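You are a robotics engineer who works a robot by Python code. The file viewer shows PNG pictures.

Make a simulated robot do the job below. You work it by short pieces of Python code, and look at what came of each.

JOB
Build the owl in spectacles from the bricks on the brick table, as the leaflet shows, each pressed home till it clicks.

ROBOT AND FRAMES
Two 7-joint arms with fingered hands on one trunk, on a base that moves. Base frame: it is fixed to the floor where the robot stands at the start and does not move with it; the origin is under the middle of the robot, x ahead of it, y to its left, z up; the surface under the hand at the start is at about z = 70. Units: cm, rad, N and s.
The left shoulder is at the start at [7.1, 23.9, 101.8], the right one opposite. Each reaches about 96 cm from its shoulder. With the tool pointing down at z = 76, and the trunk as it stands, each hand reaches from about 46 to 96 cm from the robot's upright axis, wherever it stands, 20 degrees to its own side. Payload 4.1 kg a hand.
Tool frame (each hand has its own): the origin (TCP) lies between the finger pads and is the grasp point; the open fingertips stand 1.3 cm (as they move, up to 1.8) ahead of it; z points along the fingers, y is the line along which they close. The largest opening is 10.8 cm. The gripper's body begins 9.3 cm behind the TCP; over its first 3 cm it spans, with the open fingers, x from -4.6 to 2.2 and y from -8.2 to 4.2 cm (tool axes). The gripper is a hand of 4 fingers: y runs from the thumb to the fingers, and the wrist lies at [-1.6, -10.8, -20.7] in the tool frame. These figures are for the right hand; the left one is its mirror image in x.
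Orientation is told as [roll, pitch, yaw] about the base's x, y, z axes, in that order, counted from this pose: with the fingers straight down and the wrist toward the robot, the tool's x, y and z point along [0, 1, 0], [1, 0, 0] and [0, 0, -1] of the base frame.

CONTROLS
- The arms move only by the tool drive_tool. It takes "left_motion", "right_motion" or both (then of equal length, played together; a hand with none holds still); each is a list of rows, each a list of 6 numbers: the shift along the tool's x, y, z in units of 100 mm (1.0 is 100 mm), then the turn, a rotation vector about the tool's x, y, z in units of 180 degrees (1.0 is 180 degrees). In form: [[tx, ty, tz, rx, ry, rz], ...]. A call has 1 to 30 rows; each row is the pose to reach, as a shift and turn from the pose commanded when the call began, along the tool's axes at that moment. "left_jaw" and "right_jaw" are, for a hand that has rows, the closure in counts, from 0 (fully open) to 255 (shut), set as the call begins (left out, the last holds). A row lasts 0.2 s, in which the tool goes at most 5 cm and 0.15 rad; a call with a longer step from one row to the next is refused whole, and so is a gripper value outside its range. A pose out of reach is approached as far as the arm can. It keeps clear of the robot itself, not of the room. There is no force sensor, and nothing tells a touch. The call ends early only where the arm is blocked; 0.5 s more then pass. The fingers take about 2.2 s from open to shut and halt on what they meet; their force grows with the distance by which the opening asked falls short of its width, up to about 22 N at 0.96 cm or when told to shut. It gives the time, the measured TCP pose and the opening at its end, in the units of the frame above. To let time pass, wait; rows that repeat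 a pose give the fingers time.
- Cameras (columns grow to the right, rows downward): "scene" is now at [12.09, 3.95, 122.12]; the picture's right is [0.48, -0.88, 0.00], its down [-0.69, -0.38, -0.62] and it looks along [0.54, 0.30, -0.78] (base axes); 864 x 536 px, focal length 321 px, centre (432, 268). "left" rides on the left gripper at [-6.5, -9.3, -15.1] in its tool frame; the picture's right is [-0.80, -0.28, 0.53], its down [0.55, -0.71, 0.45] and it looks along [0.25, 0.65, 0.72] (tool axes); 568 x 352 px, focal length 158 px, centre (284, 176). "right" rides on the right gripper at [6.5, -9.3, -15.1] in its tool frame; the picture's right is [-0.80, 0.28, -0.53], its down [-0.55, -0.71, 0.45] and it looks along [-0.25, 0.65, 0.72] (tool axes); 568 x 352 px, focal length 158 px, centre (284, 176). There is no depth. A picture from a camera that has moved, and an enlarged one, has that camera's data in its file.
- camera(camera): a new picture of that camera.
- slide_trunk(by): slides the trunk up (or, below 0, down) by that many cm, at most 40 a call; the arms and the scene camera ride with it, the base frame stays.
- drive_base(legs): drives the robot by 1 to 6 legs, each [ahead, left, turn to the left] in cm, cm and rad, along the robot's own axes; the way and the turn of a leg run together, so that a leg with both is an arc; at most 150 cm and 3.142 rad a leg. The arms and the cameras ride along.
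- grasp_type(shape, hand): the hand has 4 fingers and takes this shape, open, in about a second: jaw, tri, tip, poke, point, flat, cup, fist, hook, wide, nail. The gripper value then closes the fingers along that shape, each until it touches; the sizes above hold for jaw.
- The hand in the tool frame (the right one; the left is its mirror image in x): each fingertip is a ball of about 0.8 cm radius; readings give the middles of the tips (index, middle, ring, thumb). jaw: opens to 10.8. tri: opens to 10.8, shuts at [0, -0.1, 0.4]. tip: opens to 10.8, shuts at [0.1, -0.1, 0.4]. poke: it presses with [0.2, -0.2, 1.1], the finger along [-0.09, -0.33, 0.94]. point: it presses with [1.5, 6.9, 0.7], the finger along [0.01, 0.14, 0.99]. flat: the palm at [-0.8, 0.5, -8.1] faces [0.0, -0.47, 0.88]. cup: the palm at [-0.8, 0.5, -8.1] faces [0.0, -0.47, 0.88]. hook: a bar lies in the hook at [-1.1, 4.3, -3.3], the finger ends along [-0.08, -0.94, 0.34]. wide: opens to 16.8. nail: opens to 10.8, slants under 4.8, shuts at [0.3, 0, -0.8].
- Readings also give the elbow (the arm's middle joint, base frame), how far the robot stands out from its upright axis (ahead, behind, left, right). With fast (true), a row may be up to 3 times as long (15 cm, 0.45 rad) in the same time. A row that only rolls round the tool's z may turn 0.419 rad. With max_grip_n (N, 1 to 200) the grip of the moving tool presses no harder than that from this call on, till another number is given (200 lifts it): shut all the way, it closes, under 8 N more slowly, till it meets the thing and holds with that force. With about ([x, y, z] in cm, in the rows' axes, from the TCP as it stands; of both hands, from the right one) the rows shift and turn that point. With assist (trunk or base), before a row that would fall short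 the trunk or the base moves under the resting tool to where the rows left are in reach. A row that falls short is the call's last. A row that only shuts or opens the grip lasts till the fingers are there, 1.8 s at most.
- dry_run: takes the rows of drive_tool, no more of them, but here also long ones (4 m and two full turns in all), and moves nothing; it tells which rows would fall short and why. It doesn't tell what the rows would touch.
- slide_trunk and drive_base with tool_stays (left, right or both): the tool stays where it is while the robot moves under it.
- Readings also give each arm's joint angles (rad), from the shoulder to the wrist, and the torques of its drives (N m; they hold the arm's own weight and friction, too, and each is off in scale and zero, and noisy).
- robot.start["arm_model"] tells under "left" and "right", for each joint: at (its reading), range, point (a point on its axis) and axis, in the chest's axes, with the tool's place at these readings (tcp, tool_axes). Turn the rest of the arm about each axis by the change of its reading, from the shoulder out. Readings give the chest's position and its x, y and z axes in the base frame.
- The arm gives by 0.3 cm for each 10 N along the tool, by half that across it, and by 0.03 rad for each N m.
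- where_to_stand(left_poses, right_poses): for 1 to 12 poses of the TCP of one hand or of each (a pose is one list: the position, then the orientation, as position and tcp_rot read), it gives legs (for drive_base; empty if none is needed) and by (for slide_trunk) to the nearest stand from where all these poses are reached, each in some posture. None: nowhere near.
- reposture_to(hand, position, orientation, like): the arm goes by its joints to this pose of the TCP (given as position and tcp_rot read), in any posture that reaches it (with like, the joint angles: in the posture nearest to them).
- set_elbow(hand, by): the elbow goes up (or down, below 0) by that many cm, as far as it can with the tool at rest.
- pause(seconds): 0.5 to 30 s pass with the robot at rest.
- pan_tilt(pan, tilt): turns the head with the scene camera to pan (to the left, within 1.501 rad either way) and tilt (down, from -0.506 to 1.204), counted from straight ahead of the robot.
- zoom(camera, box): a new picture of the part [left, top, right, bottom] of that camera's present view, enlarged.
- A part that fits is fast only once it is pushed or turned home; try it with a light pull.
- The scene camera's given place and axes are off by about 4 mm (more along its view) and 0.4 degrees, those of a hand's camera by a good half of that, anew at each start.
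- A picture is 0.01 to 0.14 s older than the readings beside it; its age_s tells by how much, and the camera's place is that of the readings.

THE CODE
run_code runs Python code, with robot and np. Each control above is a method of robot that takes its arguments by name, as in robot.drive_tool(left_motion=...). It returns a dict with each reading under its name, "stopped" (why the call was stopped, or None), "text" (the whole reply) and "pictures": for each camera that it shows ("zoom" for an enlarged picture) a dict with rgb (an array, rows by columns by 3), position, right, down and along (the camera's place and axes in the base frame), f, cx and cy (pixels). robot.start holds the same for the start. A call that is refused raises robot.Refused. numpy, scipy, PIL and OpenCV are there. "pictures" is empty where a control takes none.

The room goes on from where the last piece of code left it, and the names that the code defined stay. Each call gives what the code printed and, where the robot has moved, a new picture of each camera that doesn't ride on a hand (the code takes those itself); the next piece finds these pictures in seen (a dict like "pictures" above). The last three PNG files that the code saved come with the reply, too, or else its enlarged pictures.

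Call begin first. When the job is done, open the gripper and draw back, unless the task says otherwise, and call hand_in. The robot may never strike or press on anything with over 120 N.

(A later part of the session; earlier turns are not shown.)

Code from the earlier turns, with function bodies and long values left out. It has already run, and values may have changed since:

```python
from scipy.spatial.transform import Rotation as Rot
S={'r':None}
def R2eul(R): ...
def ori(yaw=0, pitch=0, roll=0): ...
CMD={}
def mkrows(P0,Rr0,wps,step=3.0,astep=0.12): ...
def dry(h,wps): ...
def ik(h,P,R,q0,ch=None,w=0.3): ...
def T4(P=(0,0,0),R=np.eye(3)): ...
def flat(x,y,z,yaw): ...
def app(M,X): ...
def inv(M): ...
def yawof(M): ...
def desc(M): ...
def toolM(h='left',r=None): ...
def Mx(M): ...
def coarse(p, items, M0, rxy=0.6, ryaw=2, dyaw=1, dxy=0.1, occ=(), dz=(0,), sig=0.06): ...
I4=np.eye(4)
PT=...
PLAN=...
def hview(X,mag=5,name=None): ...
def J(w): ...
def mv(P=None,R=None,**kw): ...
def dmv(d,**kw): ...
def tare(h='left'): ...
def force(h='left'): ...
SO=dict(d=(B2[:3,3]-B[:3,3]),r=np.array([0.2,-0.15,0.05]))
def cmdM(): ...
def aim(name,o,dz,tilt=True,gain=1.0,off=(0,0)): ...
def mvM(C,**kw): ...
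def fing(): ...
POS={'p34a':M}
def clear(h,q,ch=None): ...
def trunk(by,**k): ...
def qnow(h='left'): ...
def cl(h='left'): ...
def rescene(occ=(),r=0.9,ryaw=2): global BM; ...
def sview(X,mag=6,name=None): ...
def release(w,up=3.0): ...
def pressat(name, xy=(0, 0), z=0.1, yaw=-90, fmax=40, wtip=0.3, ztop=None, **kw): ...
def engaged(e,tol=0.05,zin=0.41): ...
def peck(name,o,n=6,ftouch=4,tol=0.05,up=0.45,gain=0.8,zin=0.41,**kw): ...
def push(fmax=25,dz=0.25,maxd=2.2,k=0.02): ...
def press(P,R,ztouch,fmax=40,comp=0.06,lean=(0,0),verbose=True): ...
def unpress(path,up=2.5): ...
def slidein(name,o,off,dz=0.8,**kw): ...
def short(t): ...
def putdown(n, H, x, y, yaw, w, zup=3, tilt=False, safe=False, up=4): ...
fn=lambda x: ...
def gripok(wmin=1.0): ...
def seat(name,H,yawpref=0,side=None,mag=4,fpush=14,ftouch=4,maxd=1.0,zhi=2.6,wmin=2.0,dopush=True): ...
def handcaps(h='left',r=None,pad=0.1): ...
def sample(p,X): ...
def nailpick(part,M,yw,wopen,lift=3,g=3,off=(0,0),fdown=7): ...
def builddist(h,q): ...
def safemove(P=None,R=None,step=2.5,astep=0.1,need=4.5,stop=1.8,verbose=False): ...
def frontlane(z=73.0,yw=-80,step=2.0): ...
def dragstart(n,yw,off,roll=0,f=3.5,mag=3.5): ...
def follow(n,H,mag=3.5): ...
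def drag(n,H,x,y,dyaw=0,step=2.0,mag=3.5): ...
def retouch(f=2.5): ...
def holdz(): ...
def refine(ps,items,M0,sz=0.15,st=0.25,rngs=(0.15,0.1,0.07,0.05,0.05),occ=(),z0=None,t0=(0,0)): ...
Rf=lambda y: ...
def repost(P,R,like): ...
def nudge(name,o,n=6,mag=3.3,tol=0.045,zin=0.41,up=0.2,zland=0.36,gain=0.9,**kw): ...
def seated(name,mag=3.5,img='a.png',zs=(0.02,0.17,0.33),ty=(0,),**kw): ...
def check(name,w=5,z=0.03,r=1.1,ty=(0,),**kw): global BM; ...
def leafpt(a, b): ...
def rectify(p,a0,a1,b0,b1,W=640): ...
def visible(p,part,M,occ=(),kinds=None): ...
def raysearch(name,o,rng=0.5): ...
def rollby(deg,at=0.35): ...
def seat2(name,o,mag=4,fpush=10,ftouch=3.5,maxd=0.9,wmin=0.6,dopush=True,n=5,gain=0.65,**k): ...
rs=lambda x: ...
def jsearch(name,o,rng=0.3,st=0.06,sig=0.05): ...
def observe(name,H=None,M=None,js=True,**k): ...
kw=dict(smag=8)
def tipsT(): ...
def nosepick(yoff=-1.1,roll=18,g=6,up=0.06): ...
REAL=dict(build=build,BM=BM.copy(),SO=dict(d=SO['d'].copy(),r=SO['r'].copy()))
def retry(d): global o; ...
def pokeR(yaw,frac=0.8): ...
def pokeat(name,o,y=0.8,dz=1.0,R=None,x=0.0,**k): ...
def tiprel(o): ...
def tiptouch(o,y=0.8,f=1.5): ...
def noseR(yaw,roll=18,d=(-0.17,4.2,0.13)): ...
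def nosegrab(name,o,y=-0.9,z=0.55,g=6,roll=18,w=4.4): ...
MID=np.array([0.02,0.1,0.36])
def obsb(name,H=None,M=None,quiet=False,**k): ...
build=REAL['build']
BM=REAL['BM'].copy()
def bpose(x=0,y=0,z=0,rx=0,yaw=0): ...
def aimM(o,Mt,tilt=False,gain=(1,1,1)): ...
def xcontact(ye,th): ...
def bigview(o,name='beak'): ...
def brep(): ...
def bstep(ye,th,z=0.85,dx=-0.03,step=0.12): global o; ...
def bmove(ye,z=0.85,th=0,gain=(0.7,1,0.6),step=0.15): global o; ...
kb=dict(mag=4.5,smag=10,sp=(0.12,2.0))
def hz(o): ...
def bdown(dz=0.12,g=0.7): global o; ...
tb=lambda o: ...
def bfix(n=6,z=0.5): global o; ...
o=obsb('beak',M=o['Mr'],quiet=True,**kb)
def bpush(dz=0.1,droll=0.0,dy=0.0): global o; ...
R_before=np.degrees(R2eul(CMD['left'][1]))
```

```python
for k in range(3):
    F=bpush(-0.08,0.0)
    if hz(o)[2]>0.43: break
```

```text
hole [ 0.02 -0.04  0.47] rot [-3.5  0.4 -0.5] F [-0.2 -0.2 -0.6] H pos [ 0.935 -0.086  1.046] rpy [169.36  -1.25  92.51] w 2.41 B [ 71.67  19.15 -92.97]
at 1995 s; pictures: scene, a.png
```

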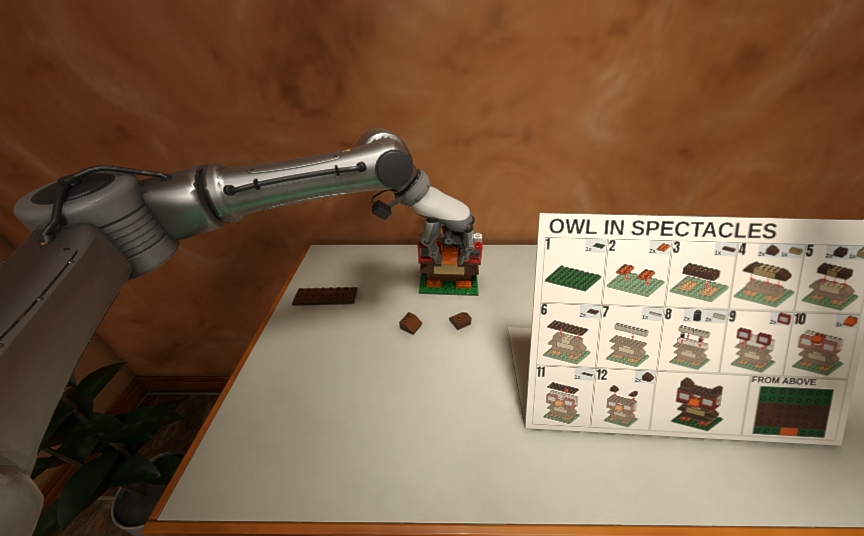

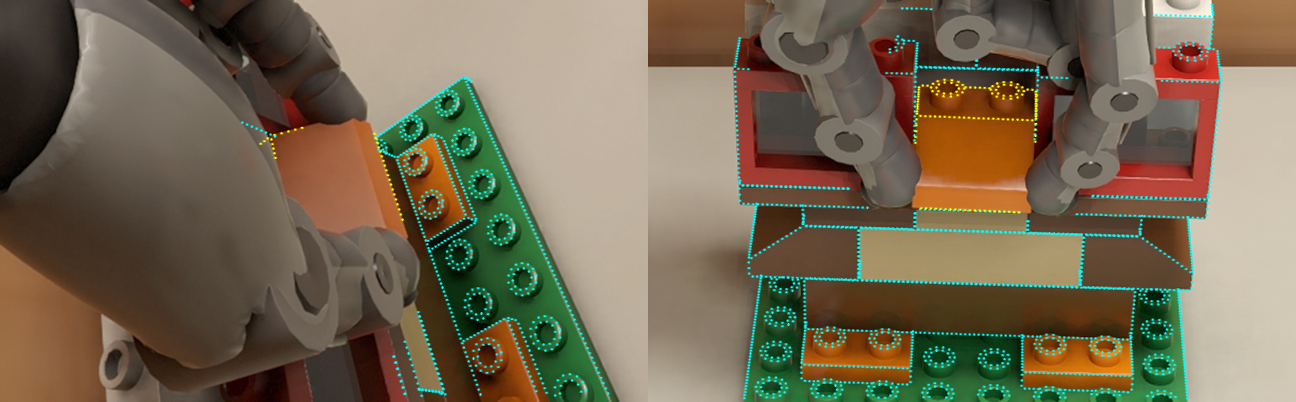

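```python
mv(jaw=255,max_grip_n=22,hold=1); tare()
for k in range(7):
    h=hz(o); F=bpush(0.1,0.0,dy=0.5*(-0.075-h[1]) if h[2]>0.37 else 0)
    if o['e'][3]>1.0 or F[2]>4.8: break
def brock(a,dz=0.0,n=1):
    global o
    C0=cmdM(); c=app(o['Mw'],(0,0.8,0.3))-(o['tool'][:3,3]-C0[:3,3]); ax=BM[:3,1]
    C=T4(c+[0,0,-dz],Rot.from_rotvec(np.radians(a)*ax).as_matrix())@T4(-c)@C0
    mvM(C,step=0.2,astep=0.02,hold=1); F=force(); o=obsb('beak',M=o['Mr'],quiet=True,**kb); gripok(2.0)
    print('rock',a,'hole',hz(o).round(2),'rot',o['e'][3:].round(1),'F',F.round(1),'H',desc(o['H']),'w',S['r']['left_width'],'B',Mx(o['B'])[[0,1,5]].round(2)); return F
if hz(o)[2]<0.35:
    brock(2.0); brock(-4.0); brock(2.0)
```

```text
hole [ 0.06 -0.26  0.22] rot [-9.5  0.7 -1. ] F [-1.3  0.1  1. ] H pos [0.711 0.998 1.252] rpy [163.13  -1.77  92.78] w 2.95 B [ 71.77  18.12 -92.61]
hole [-0.2  -0.24  0.47] rot [-1.2  2.2 -3.4] F [-1.5 -2.7  4.9] H pos [0.756 0.072 1.241] rpy [171.16  -3.2   95.72] w 2.47 B [ 71.65  18.75 -93.03]
at 1998 s; pictures: scene, a.png
```

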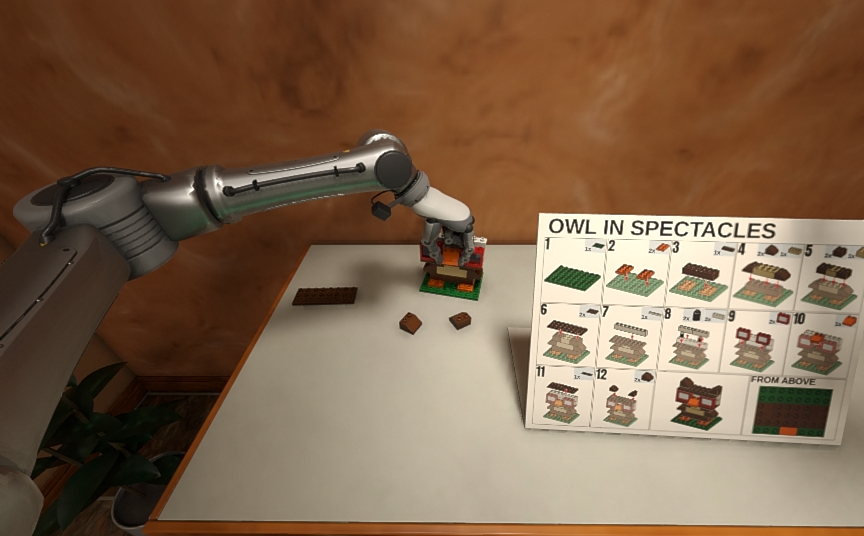

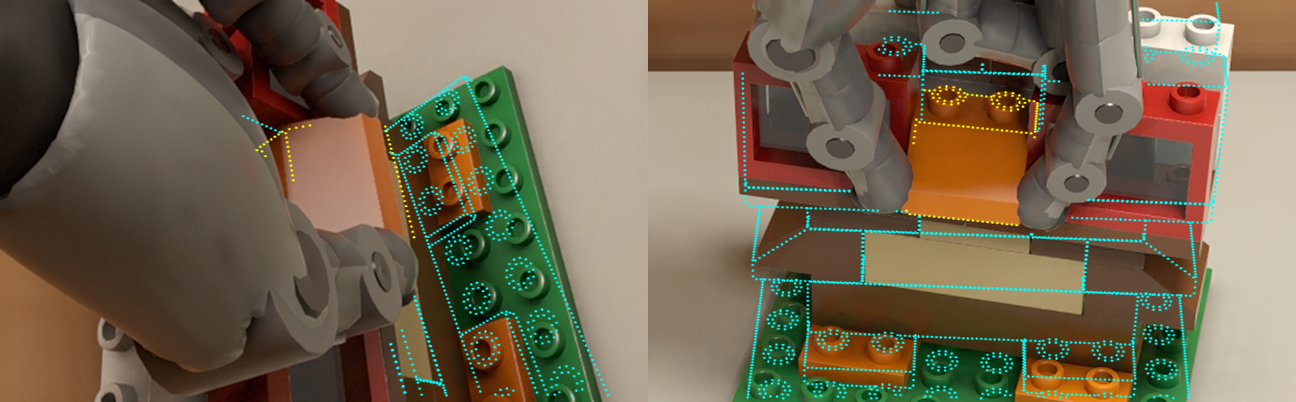

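```python
print(np.array(S['r']['left_fingertips']).round(2),fing(),force().round(1))
part=PT['slb']
p=hview(app(BM,(0,-1,4)),3.0); occ=[(part,toolM()@o['H'])]
M,sc=coarse(p,build(),flat(71.7,18.8,BM[2,3],-100),0.9,8,2,0.15,occ=occ,sig=0.1); M,info=refine(p,build(),M,0.15,0.5,occ=occ,z0=BM[2,3]); print(desc(M),info['good'])
BM=flat(M[0,3],M[1,3],BM[2,3],yawof(M))
o=obsb('beak',M=bpose(0,-0.08,0.4,-2),mag=4.5,smag=10,sp=(0.2,4)); print('hole',hz(o).round(2),desc(o['H']),'tips',app(inv(o['H']),np.array(S['r']['left_fingertips'])[[0,3]]).round(2))
bigview(o)
```

```text
[[-0.53  2.03  0.48]
 [ 0.86 -0.25 -6.4 ]
 [ 2.74 -0.48 -7.14]
 [ 0.12 -2.01  0.18]] w 2.47 idx [-0.53  2.03  0.48] th [ 0.12 -2.01  0.18] [-1.5 -2.7  4.9]
pos [71.188 18.489 70.802] rpy [   0.71    0.17 -103.3 ] 0.619871910138959
  (search moved [-0.06  0.13  0.16  1.5 ] )
beak err [ 0.03  0.22  0.58 -2.44 -1.42  1.91] fit 0.72 ['0.69/45', '0.90/124'] B [  71.21   18.45   70.74 -103.52]
hole [0.01 0.22 0.55] pos [0.807 0.122 1.016] rpy [170.35   1.22 100.39] tips [[ 2.13 -1.04  0.32]
 [-1.95 -1.19  0.69]]
at 1998 s; pictures: a.png, b.png
```

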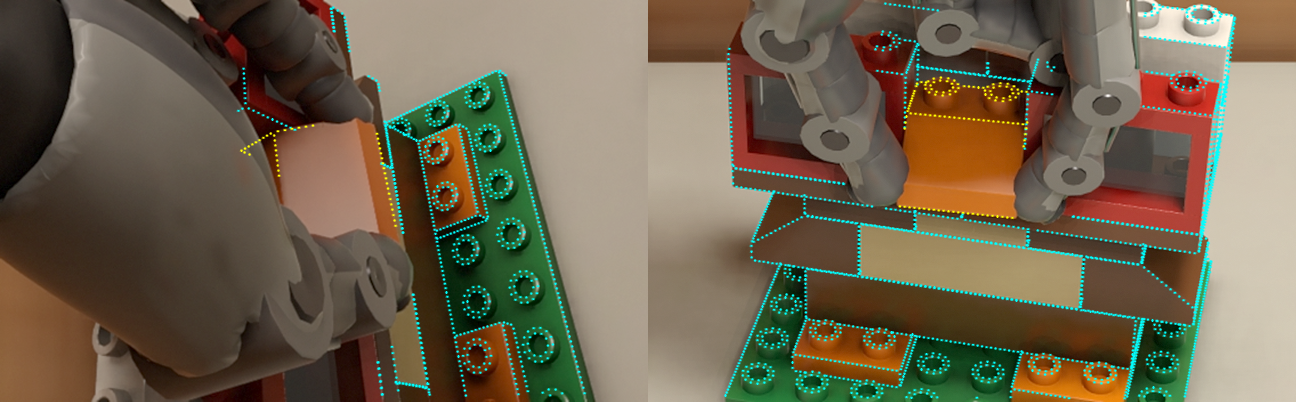

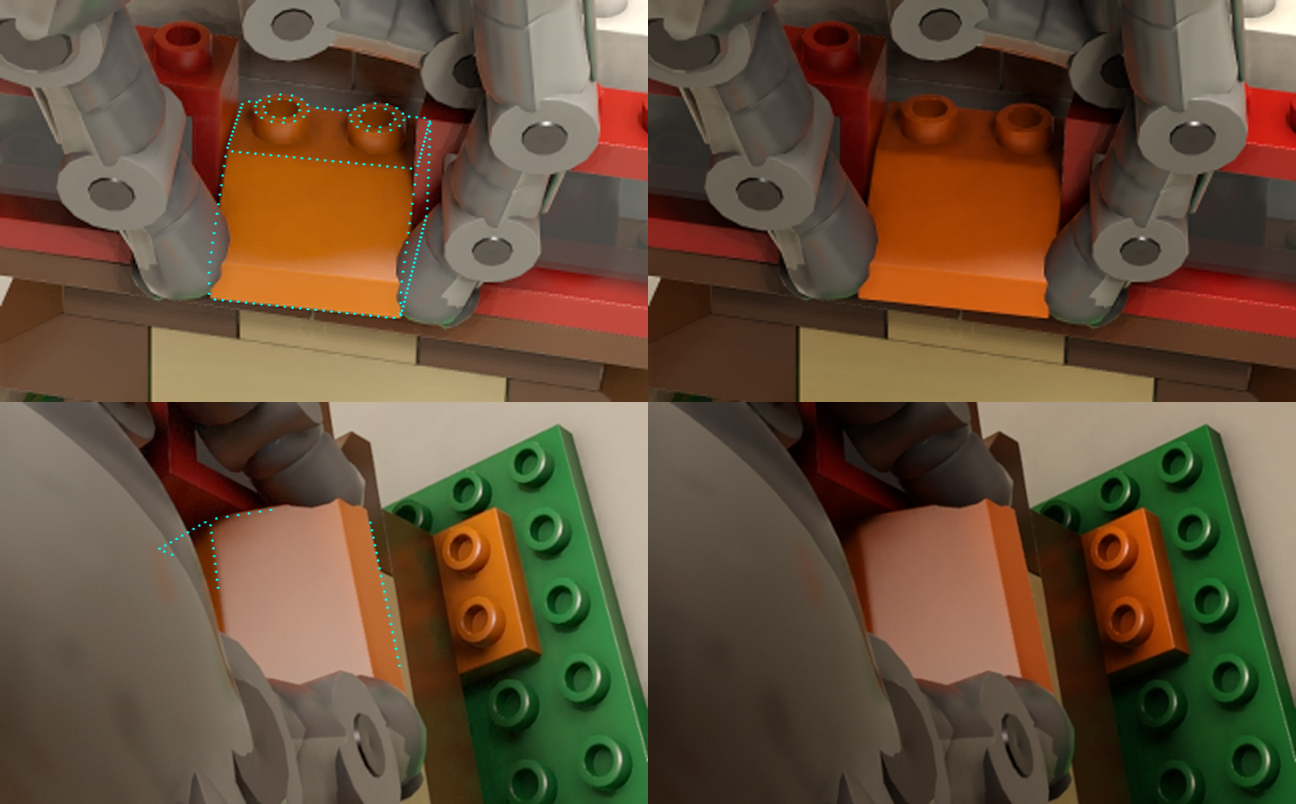

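```python
def refind(r=0.9,ryaw=8,occ=None):
    global BM
    p=hview(app(BM,(0,-1,4)),3.0); occ=[] if occ is None else occ
    M,sc=coarse(p,build(),BM,r,ryaw,2,0.15,occ=occ,sig=0.1); M,sc=coarse(p,build(),M,0.2,1,1,0.1,occ=occ); M,info=refine(p,build(),M,0.15,0.3,occ=occ,z0=BM[2,3]); print('build',desc(M),round(info['good'],2))
    BM=flat(M[0,3],M[1,3],BM[2,3],yawof(M))
dmv((0,0,0.25),step=0.12); print(force().round(1))
for g in (19,16,12):
    mv(jaw=255,max_grip_n=g,hold=2); print(g,fing())
refind(occ=[(part,toolM()@o['H'])])
o=obsb('beak',M=o['Mr'],mag=4.5,smag=10,sp=(0.2,4)); o=obsb('beak',M=o['Mr'],mag=4.5,smag=10,sp=(0.2,4)); print('hole',hz(o).round(2),desc(o['H']),'tips',app(inv(o['H']),np.array(S['r']['left_fingertips'])[[0,3]]).round(2))
```

```text
[-1.4  0.6 -2.2]
19 w 2.35 idx [0.02 2.06 0.51] th [ 0.12 -2.01  0.18]
16 w 2.45 idx [0.02 2.06 0.51] th [ 0.12 -2.01  0.18]
12 w 2.48 idx [0.02 2.06 0.51] th [ 0.13 -2.11  0.35]
build pos [71.612 18.779 70.714] rpy [  0.5   -0.02 -94.08] 0.69
beak err [ 0.01  0.15  0.77 -0.74 -0.75  2.58] fit 0.79 ['0.85/33', '0.94/132'] B [ 71.62  18.77  70.71 -94.26]
beak err [ 0.02  0.16  0.76 -0.63 -0.69  2.78] fit 0.78 ['0.85/33', '0.91/132'] B [ 71.62  18.76  70.7  -94.27]
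hole [-0.02  0.16  0.75] pos [ 1.03  -0.004  0.924] rpy [172.32  -0.47  90.29] tips [[ 2.07 -1.05  0.29]
 [-2.11 -0.98  0.43]]
at 2002 s; pictures: scene, a.png
```

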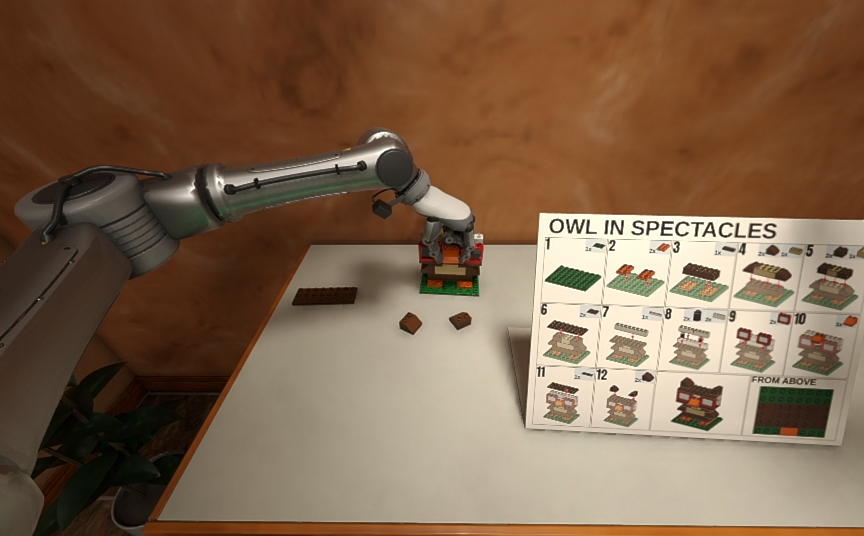

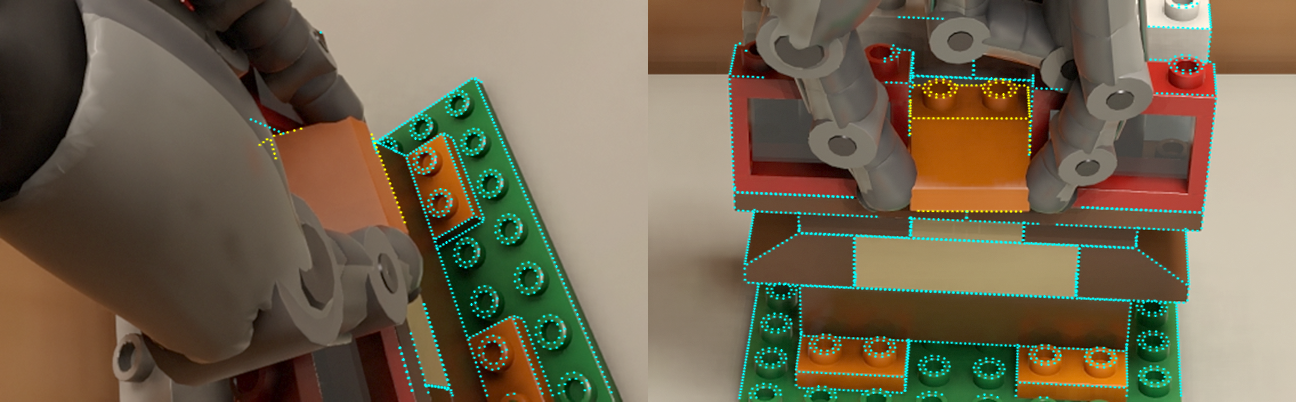

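```python
kb=dict(mag=4.5,smag=10,sp=(0.12,2.0))
mvM(aimM(o,bpose(0,-0.07,0.62,-2.5,0),tilt=True,gain=(0.7,0.9,0.8)),step=0.1,astep=0.015,hold=1); mv(jaw=255,max_grip_n=16,hold=2); o=obsb('beak',o['H'],**kb); print('hole',hz(o).round(2),desc(o['H']),np.degrees(R2eul(CMD['left'][1])).round(1))
def bfix(n=6,z=0.5,y0=-0.06):
    global o
    for k in range(n):
        h=hz(o)
        if abs(h[1]-y0)<0.035 and abs(h[0])<0.06 and h[2]<z+0.1 and abs(o['e'][5])<1.2: return True
        C=aimM(o,bpose(0.015,y0,z+0.04,0,-0.3),gain=(0.5,0.7,0.7)); mvM(C,step=0.1,hold=1); o=obsb('beak',o['H'],quiet=True,**kb); print('fix hole',hz(o).round(2),'rot',o['e'][3:].round(1),'B',Mx(o['B'])[[0,1,5]].round(2))
    return False
if bfix():
    tare(); r0=o['e'][3]
    for k in range(7):
        h=hz(o); F=bpush(0.09,0.0,dy=0.4*(-0.065-h[1]) if h[2]>0.37 else 0)
        if o['e'][3]>r0+3.0 or F[2]>3.8: break
```

```text
beak err [-0.01 -0.1   0.64 -2.82  0.02 -0.79] fit 0.8 ['0.76/33', '0.86/135'] B [ 71.64  19.    70.75 -94.36]
hole [ 0.  -0.1  0.6] pos [1.051 0.004 1.012] rpy [172.07   0.    91.19] [  5.3  -0.6 -93.9]
fix hole [ 0.01 -0.11  0.54] rot [-3.  -0.4 -0.8] B [ 71.58  18.98 -94.32]
fix hole [ 0.03 -0.1   0.52] rot [-3.3 -0.2 -0.1] B [ 71.54  18.88 -94.18]
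fix hole [ 0.02 -0.08  0.51] rot [-3.2 -0.1 -0.1] B [ 71.65  18.87 -94.09]
hole [ 0.03 -0.12  0.46] rot [-3.  -0.1 -0.1] F [-0.4 -0.3  0.8] H pos [ 1.022 -0.017  0.948] rpy [171.68  -0.02  91.24] w 2.48 B [ 71.72  18.98 -94.09]
hole [ 0.05 -0.13  0.43] rot [-1.1 -0.1  0.1] F [-0.5  0.5  2.3] H pos [ 1.06  -0.024  0.931] rpy [173.63  -0.2   90.73] w 2.48 B [ 71.8   18.94 -93.75]
hole [ 0.02 -0.25  0.4 ] rot [ 2.2 -0.4 -2.3] F [-0.1 -0.5  1.2] H pos [ 1.069 -0.021  0.883] rpy [176.89   0.3   92.61] w 2.51 B [ 72.05  18.92 -93.45]
at 2008 s; pictures: scene, a.png
```

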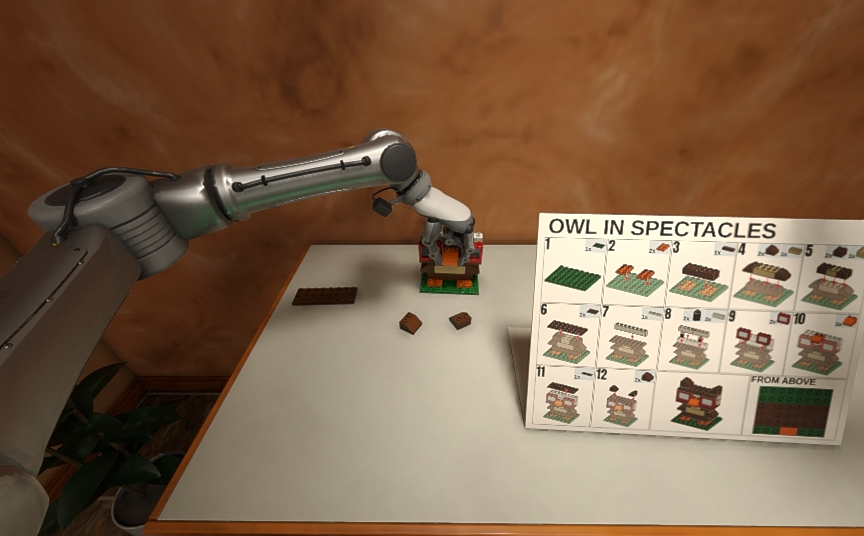

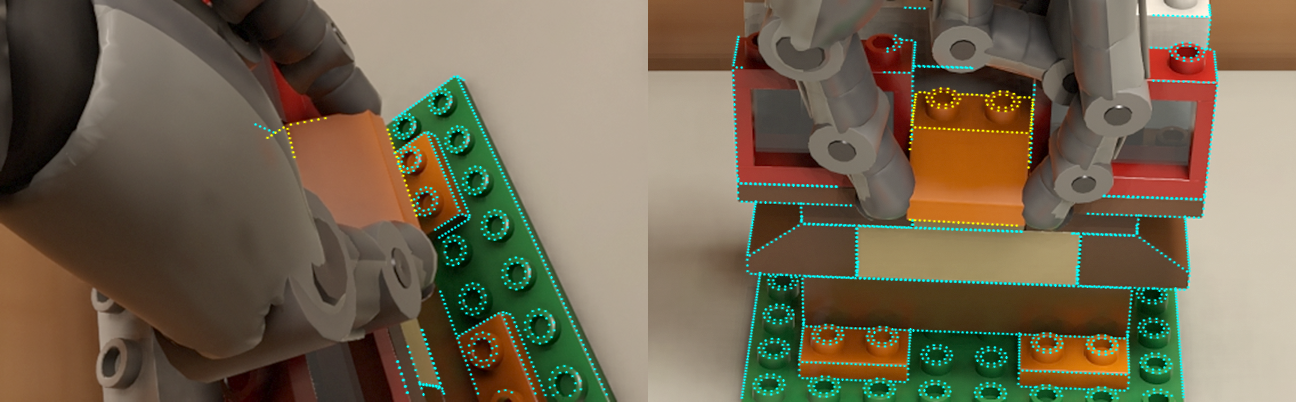

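```python
dmv((0,0,0.55),step=0.15); mv(jaw=255,max_grip_n=8,hold=2); o=obsb('beak',o['H'],mag=4.5,smag=10,sp=(0.2,4)); print(desc(o['H']),fing())
mvM(aimM(o,bpose(0,-0.7,0.85,0,0),gain=(1,1,0.8)),step=0.2,hold=0); dmv(BM[:3,:3]@np.array([0,-2.6,0]),step=0.4); gripok(2.2)
refind(occ=[(part,toolM()@o['H'])],r=0.6,ryaw=4); o=obsb('beak',o['H'],mag=4.5,smag=10,sp=(0.2,4)); H=o['H']; print(desc(H),fing())
```

```text
beak err [-0.03 -0.28  0.75 -3.02 -1.13 -1.49] fit 0.82 ['0.86/37', '0.89/135'] B [ 72.04  19.01  70.7  -93.69]
pos [ 1.002 -0.079  0.928] rpy [171.91   1.17  92.1 ] w 2.62 idx [-0.02  1.99  0.51] th [ 0.11 -2.33  0.23]
build pos [71.958 18.981 70.674] rpy [  0.43   0.02 -93.37] 0.63
beak err [ 0.02 -3.3   0.83 -2.61 -2.    0.31] fit 0.8 ['0.81/37', '0.90/141'] B [ 71.96  18.98  70.69 -93.52]
pos [ 1.021 -0.139  0.918] rpy [172.54   1.69  91.92] w 2.50 idx [-0.01  2.03  0.44] th [ 0.16 -2.32  0.3 ]
at 2013 s; pictures: scene, a.png
```

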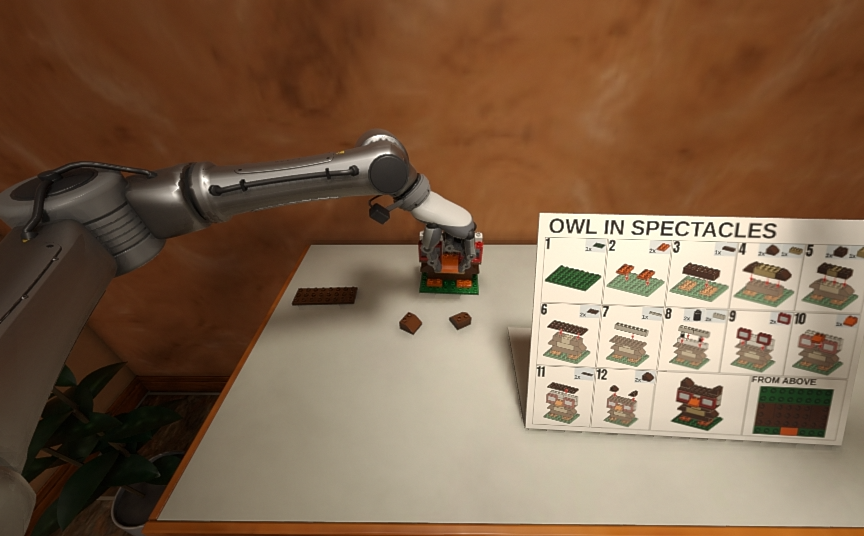

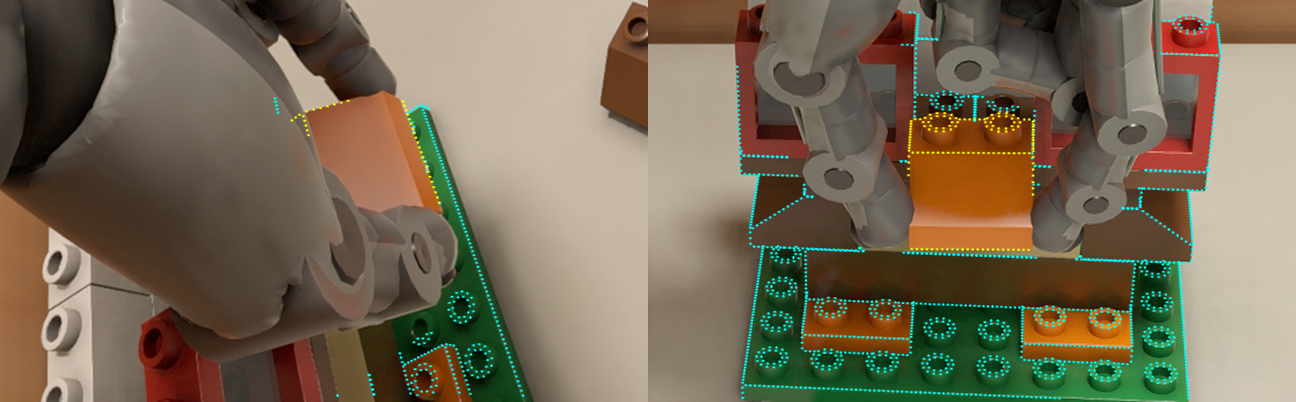

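```python
REAL['BM']=BM.copy(); REAL['SO']['d']=SO['d'].copy()
for yw in (-3,-20):
    wp=[((62,24,86),ori(-50,-15,0)),((63,21,84),ori(yw,-38,0)),((68.8,19,79.3),ori(yw,-38,0))]
    print(dry('left',wp)[:260]); q=qnow()
    P0,R0_=CMD['left']
    for Pi,Ri in mkrows(P0,R0_,[(np.array(P,float),R) for P,R in wp],2,0.1): q,err=ik('left',Pi,Ri,q,w=1.0)
    print(q.round(2),round(err,2),clear('left',q))
build=lambda:[(PT['p38'],I4)]; BM=POS['p38'].copy(); SO['d']=np.array([0.2,-0.09,0.32]); PLAN['test']=('slb',PLAN['test'][1])
C=BM@T4((0,-0.6,1.5))@PLAN['test'][1]@inv(H)
mv((63,26,77),step=1.5); mv((62.5,33,74.5),C[:3,:3],step=1.5); gripok(2.2); mvM(C,step=1.5,hold=1); gripok(2.2)
rescene(occ=[(part,toolM()@H)]); o=obsb('test',H,mag=4.5,smag=10,sp=(0.15,2))
```

```text
every row is in reach
left fingertips at the last pose, as now bent (base frame): [[61.4, 39.8, 80.2], [55.4, 39.2, 84.2], [54.3, 40.7, 84.7], [58.0, 39.0, 77.7]]
[ 1.19  0.53 -1.33  1.99 -0.06 -1.6   1.61] 0.0 {'leaf': (np.float64(1.7), 'hand'), 'wall': np.float64(20.1), 'table': np.float64(2.2)}
every row is in reach
left fingertips at the last pose, as now bent (base frame): [[61.5, 39.2, 80.2], [55.6, 40.4, 84.2], [54.9, 42.2, 84.7], [58.0, 39.5, 77.7]]
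[ 1.05  0.63 -1.19  2.03 -0.07 -1.22  1.4 ] 0.0 {'leaf': (np.float64(7.3), 'hand'), 'wall': np.float64(19.4), 'table': np.float64(-0.7)}
build [ 66.31  45.39  70.01  -0.     0.02 -87.9 ] 0.7 scene off [ 0.18 -0.01  0.22] 0.8
  (search moved [ 0.12  0.05 -0.1  -1.5 ] )
test err [ 0.04 -0.51  1.36 -0.21  1.2   0.55] fit 0.82 ['0.84/37', '0.80/99'] B [ 66.34  45.37  69.98 -87.66]
at 2018 s; pictures: scene, a.png
```

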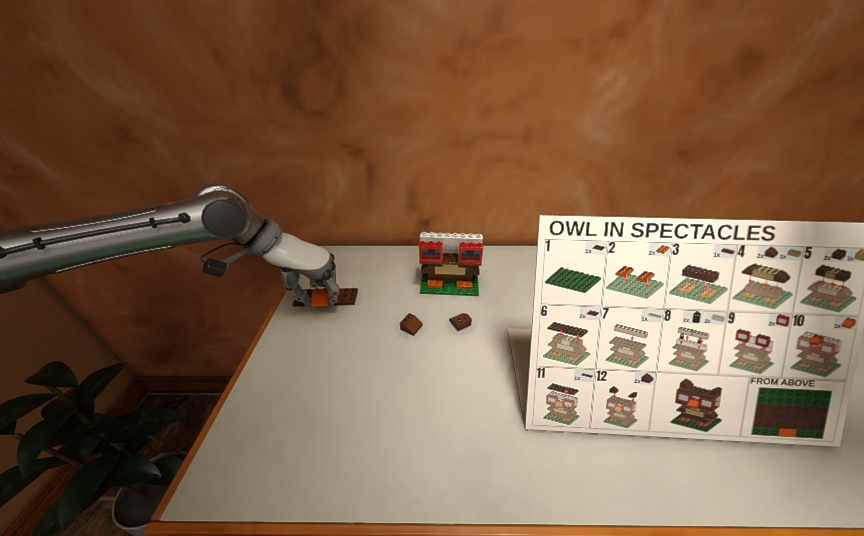

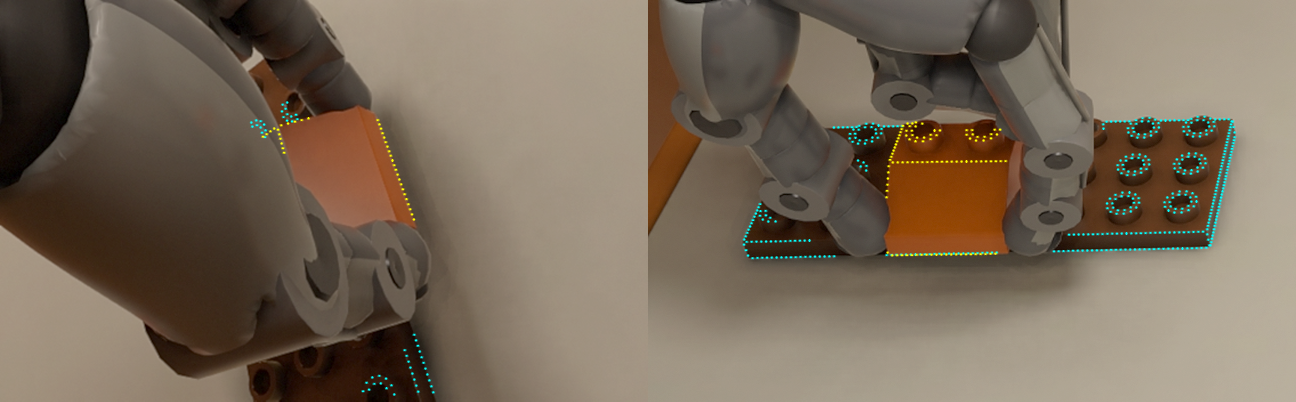

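```python
kt=dict(mag=4.5,smag=10,sp=(0.15,2))
mvM(aim('test',o,0.85,off=(0,0.45)),step=0.4,astep=0.05,hold=1); o=obsb('test',o['H'],**kt)
mvM(aim('test',o,0.6,off=(0,0.5),gain=0.7,tilt=False),step=0.2,hold=1); o=obsb('test',o['H'],**kt)
dmv((0,0,0.45-o['e'][2]),step=0.1,hold=1); mv(jaw=J(4.2),hold=4)
dmv((-0.3,0,2.2),step=0.6); o=observe('test',M=T4((0,0,0.46-o['e'][2]))@o['Mr'],mag=4,sp=(0.2,5),**kw)
```

```text
(search moved [-0.12 -0.05  0.1   1.5 ] )
test err [-0.1   0.63  0.69  0.44  0.01  0.09] fit 0.83 ['0.86/37', '0.78/97'] B [ 66.26  45.47  69.93 -87.71]
test err [0.05 0.44 0.68 0.59 0.04 0.13] fit 0.8 ['0.89/37', '0.76/105'] B [ 66.3   45.34  69.99 -87.73]
test err [ 0.05  0.57  0.47 -0.27 -0.5  -0.25] fit 0.79 ['1.00/57', '0.88/150'] B [ 66.21  45.37  70.01 -87.74]
at 2025 s; pictures: scene, a.png
```

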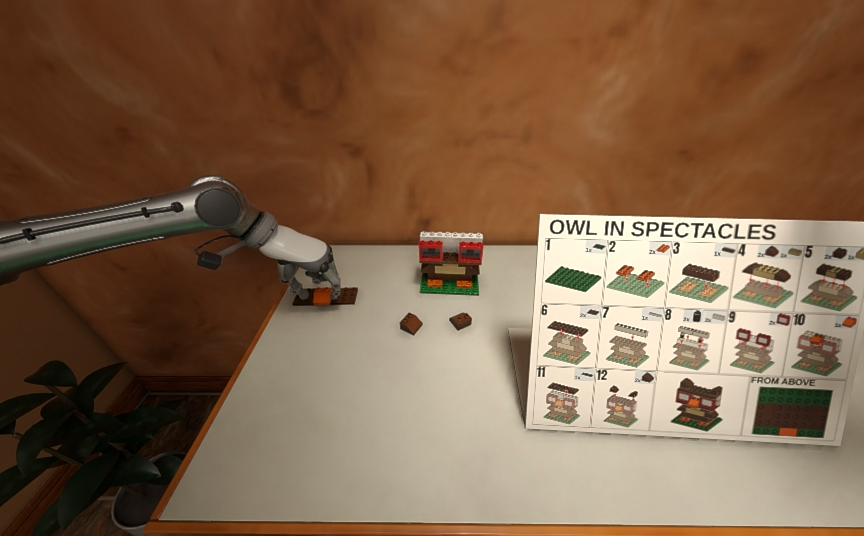

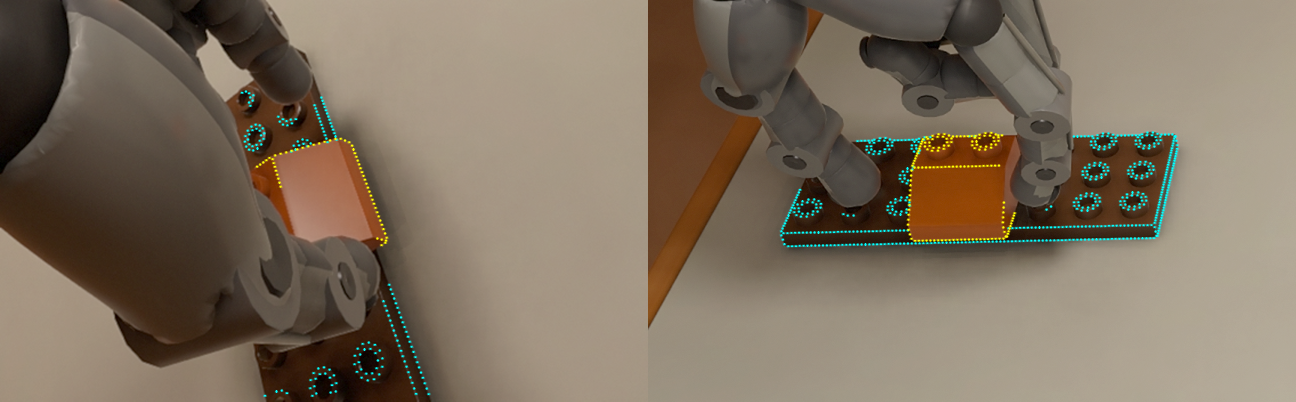

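```python
def nosegrab(name,o,y=-0.9,z=0.55,g=6,roll=18,w=4.4,dyaw=0,x=0):
    R=noseR(yawof(o['Mw'])+dyaw,roll); X=app(o['Mw'],(x,y,z))
    mv(X+[0,0,2.0]-R@MID,R,jaw=J(w),step=1.5,astep=0.1,hold=2,max_grip_n=g); mv(X+[0,0,0.6]-R@MID,step=1,hold=1)
    for k in range(5):
        o=observe(name,M=o['Mr'],mag=4,sp=(0.03,0.5),quiet=True,js=False,search=0,**kw); t=app(inv(o['Mw'])@o['tool'],MID); d=np.array([x,y,z])-t; print('  tips mid',t.round(2))
        if np.abs(d[1:]).max()<0.06 and abs(d[0])<0.15: break
        dmv(o['Mw'][:3,:3]@d*(0.9 if k==0 else 0.6),step=0.3,hold=1)
    mv(jaw=255,hold=4,max_grip_n=g); o=obsb(name,M=o['Mr'],mag=4.5,smag=10,sp=(0.15,3))
    print(fing(),'tips',app(inv(o['H']),np.array(S['r']['left_fingertips'])[[0,3]]).round(2)); return o
o=nosegrab('test',o,y=-1.25,z=0.45,roll=14,w=4.0,dyaw=1.5,g=5,x=-0.1)
dmv((0,0,0.9),step=0.3); mv(hold=10); gripok(2.3); o=obsb('test',o['H'],**kt); print(desc(o['H']),fing(),'tips',app(inv(o['H']),np.array(S['r']['left_fingertips'])[[0,3]]).round(2))
```

```text
tips mid [-0.25 -1.42  0.9 ]
  tips mid [ 0.02 -1.14  0.43]
  tips mid [-0.08 -1.31  0.52]
  tips mid [-0.07 -1.29  0.5 ]
  (search moved [-0.12  0.01  0.08  3.  ] )
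test err [-0.15  0.59  0.5   0.15  0.36 -2.13] fit 0.8 ['0.79/31', '0.77/58'] B [ 66.35  45.47  70.   -87.75]
w 2.82 idx [-0.04  2.    0.4 ] th [ 0.06 -2.35  0.35] tips [[ 2.06 -1.17  0.51]
 [-2.28 -1.49  0.39]]
test err [-0.12  0.59  1.29 -0.64 -0.18 -2.12] fit 0.81 ['0.77/31', '0.75/60'] B [ 66.39  45.39  70.   -87.71]
pos [1.144 0.017 1.105] rpy [165.39  -0.89  95.52] w 2.84 idx [-0.04  2.    0.4 ] th [ 0.06 -2.35  0.35] tips [[ 2.08 -1.14  0.46]
 [-2.26 -1.45  0.37]]
at 2035 s; pictures: scene, a.png
```

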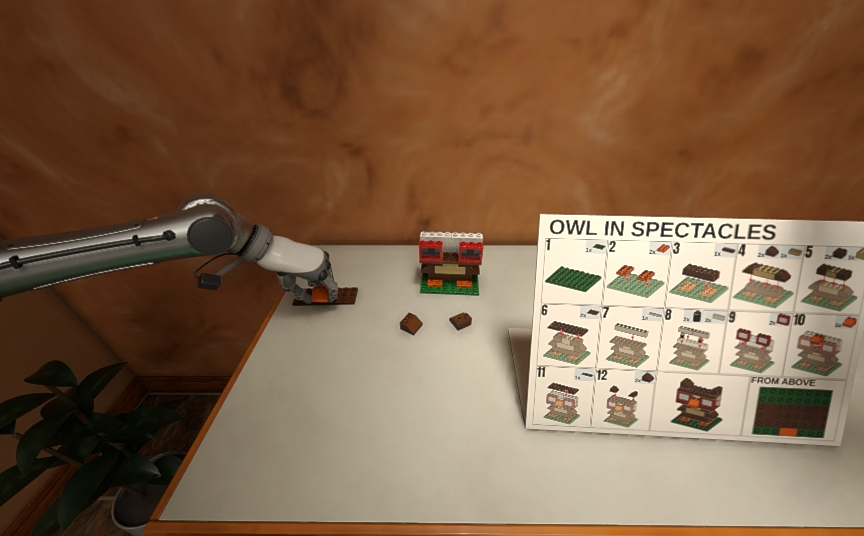

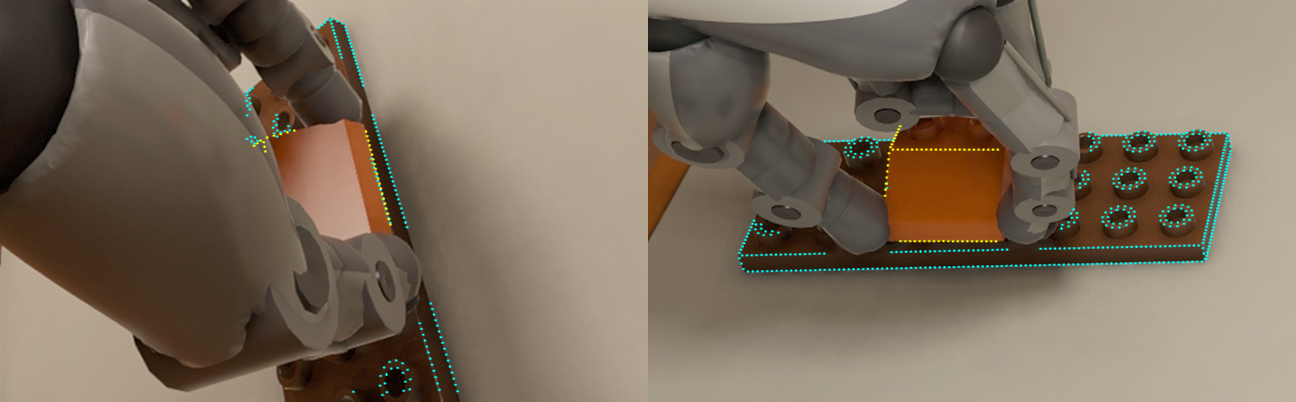

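```python
dmv((0,0,0.55-o['e'][2]),step=0.25,hold=1); o=obsb('test',o['H'],quiet=True,**kt); dmv((0,0,0.45-o['e'][2]),step=0.1,hold=1); mv(jaw=J(4.2),hold=4)
dmv((-0.3,0,2.2),step=0.6); o=observe('test',M=T4((0,0,0.46-o['e'][2]))@o['Mr'],mag=4,sp=(0.2,5),**kw)
o=nosegrab('test',o,y=-1.22,z=0.48,roll=14,w=4.0,dyaw=-0.5,g=5,x=-0.02)
dmv((0,0,0.9),step=0.3); mv(hold=5); gripok(2.3); o=obsb('test',o['H'],**kt); print(desc(o['H']),fing(),'tips',app(inv(o['H']),np.array(S['r']['left_fingertips'])[[0,3]]).round(2))
```

```text
test err [-0.07  0.6   0.47 -0.03 -0.57 -2.77] fit 0.76 ['0.93/80', '0.84/158'] B [ 66.29  45.38  69.94 -87.68]
  tips mid [-0.02 -1.24  0.86]
  tips mid [-0.1  -1.21  0.57]
  tips mid [ 0.01 -1.18  0.5 ]
  (search moved [-0.06  0.05 -0.1  -1.5 ] )
test err [-0.24  0.64  0.46 -0.09 -0.1  -4.86] fit 0.82 ['0.77/31', '0.71/54'] B [ 66.48  45.15  70.01 -87.82]
w 2.73 idx [0.04 2.09 0.46] th [ 0.08 -2.27  0.29] tips [[ 2.12 -1.11  0.4 ]
 [-2.23 -1.41  0.4 ]]
test err [-0.24  0.54  1.35  0.    0.28 -5.22] fit 0.82 ['0.72/30', '0.73/54'] B [ 66.49  45.1   70.02 -87.77]
pos [1.166 0.074 1.136] rpy [165.89  -1.56  94.63] w 2.68 idx [0.01 2.05 0.57] th [ 0.08 -2.27  0.29] tips [[ 2.05 -1.11  0.36]
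 [-2.27 -1.42  0.45]]
at 2049 s; pictures: scene, a.png
```

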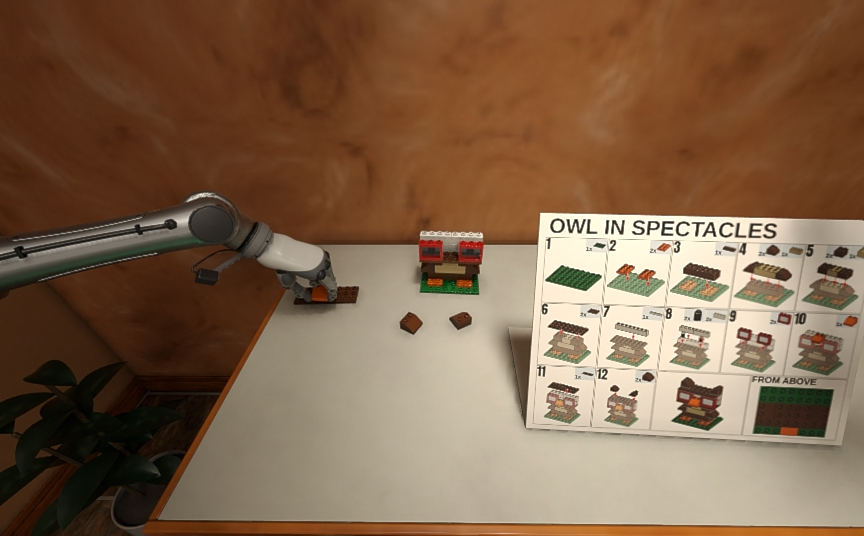

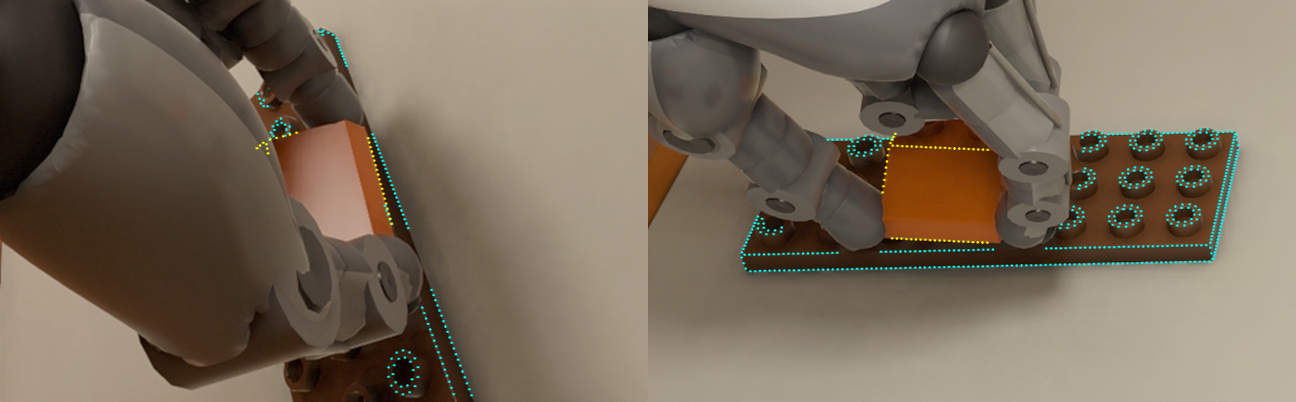

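```python
mvM(aim('test',o,0.8,off=(0,0.55),tilt=False),step=0.3,astep=0.05,hold=1); o=obsb('test',o['H'],quiet=True,**kt)
dmv((0,0,0.45-o['e'][2]),step=0.1,hold=1); mv(jaw=J(4.2),hold=4)
dmv((-0.3,0,2.2),step=0.6); o=observe('test',M=T4((0,0,0.46-o['e'][2]))@o['Mr'],mag=4,sp=(0.2,5),**kw)
o=nosegrab('test',o,y=-1.22,z=0.5,roll=14,w=4.0,dyaw=-2.5,g=5,x=0.06)
dmv((0,0,0.9),step=0.3); mv(hold=5); gripok(2.3); o=obsb('test',o['H'],**kt); print(desc(o['H']),fing(),'tips',app(inv(o['H']),np.array(S['r']['left_fingertips'])[[0,3]]).round(2))
```

```text
test err [ 0.01  0.51  0.48 -0.05 -0.52 -1.09] fit 0.78 ['0.94/86', '0.85/156'] B [ 66.41  45.09  70.07 -87.92]
  tips mid [ 0.07 -1.26  1.06]
  tips mid [ 0.09 -1.28  0.46]
test err [-0.06  0.44  0.49  0.33  0.48 -2.89] fit 0.8 ['0.75/30', '0.73/54'] B [ 66.55  45.15  70.01 -87.84]
w 2.65 idx [-0.1   2.05  0.43] th [ 0.07 -2.3   0.27] tips [[ 2.13 -1.29  0.48]
 [-2.22 -1.27  0.48]]
test err [ 0.05  0.5   1.35 -0.56  0.61 -3.36] fit 0.79 ['0.85/30', '0.72/54'] B [ 66.45  45.15  69.98 -87.84]
pos [ 1.078 -0.091  1.079] rpy [165.39  -2.15  92.46] w 2.81 idx [-0.1   2.05  0.43] th [ 0.07 -2.3   0.27] tips [[ 2.16 -1.23  0.43]
 [-2.19 -1.25  0.43]]
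at 2062 s; pictures: scene, a.png
```

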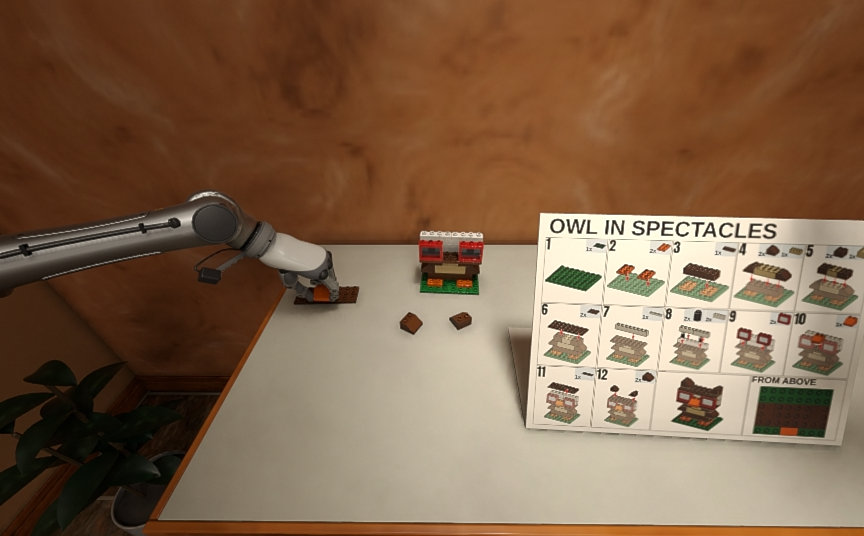

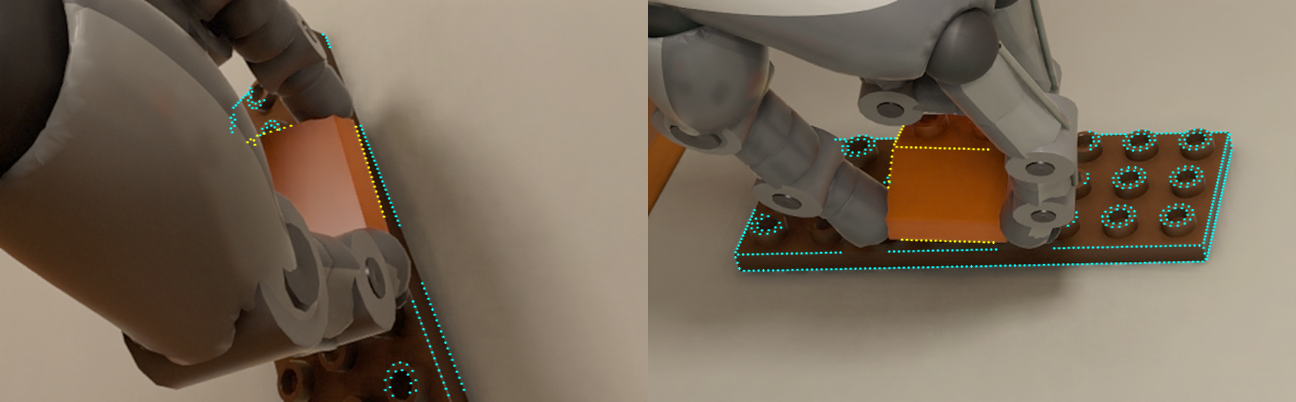

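```python
H=o['H'].copy(); POS['p38']=BM.copy(); build=REAL['build']; BM=REAL['BM'].copy(); SO['d']=REAL['SO']['d'].copy()
C=BM@bpose(0.05,-3.0,1.0,-1,-6)@inv(H); print(desc(C),np.degrees(R2eul(C[:3,:3])))
mv((61.5,42,74.3),step=1.2); gripok(2.3); mv((62.5,31,75),C[:3,:3],step=1.2); gripok(2.3)
mv((63.5,23,79),step=1.2); gripok(2.3); mvM(C,step=1.0,hold=1); gripok(2.3); print(cl(),qnow().round(2))
rescene(occ=[(part,toolM()@H)])
o=obsb('beak',H,mag=4.5,smag=10,sp=(0.15,2)); print(desc(o['H']),fing())
H0=o['H'].copy(); kb=dict(mag=4.5,smag=10,sp=(0.1,1.0))
mvM(aimM(o,bpose(0.05,-2.05,0.9,-0.5,-6),tilt=True),step=0.4,astep=0.04,hold=1); o=obsb('beak',H0,**kb); brep()
```

```text
pos [64.473 19.433 79.48 ] rpy [177.26 -13.5   -6.99] [ 13.519  -2.663 -97.631]
{'leaf': (np.float64(8.7), 'hand'), 'wall': np.float64(17.0), 'table': np.float64(10.5)} [ 1.46  0.79 -1.19  1.85  1.69 -0.9  -0.45]
build [ 71.94  18.96  70.73   0.32   0.03 -93.36] 0.63 scene off [ 0.24 -0.11  0.35] 0.73
beak err [ 0.07 -2.97  0.95 -1.92  0.87 -4.96] fit 0.78 ['0.88/30', '0.81/142'] B [ 71.96  18.95  70.72 -93.56]
pos [ 1.058 -0.165  1.013] rpy [164.71  -2.88  91.72] w 2.81 idx [-0.1   2.05  0.43] th [ 0.07 -2.3   0.27]
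beak err [ 0.1  -1.97  0.72 -1.71 -0.05 -6.09] fit 0.78 ['0.43/30', '0.80/142'] B [ 72.08  18.99  70.75 -93.6 ]
   gap left 0.33 right corner [ 1.85 -3.76] pos [ 1.045 -0.166  1.113] rpy [163.59  -2.92  91.73] F [ 1.1  0.2 -1.9]
at 2071 s; pictures: scene, a.png
```

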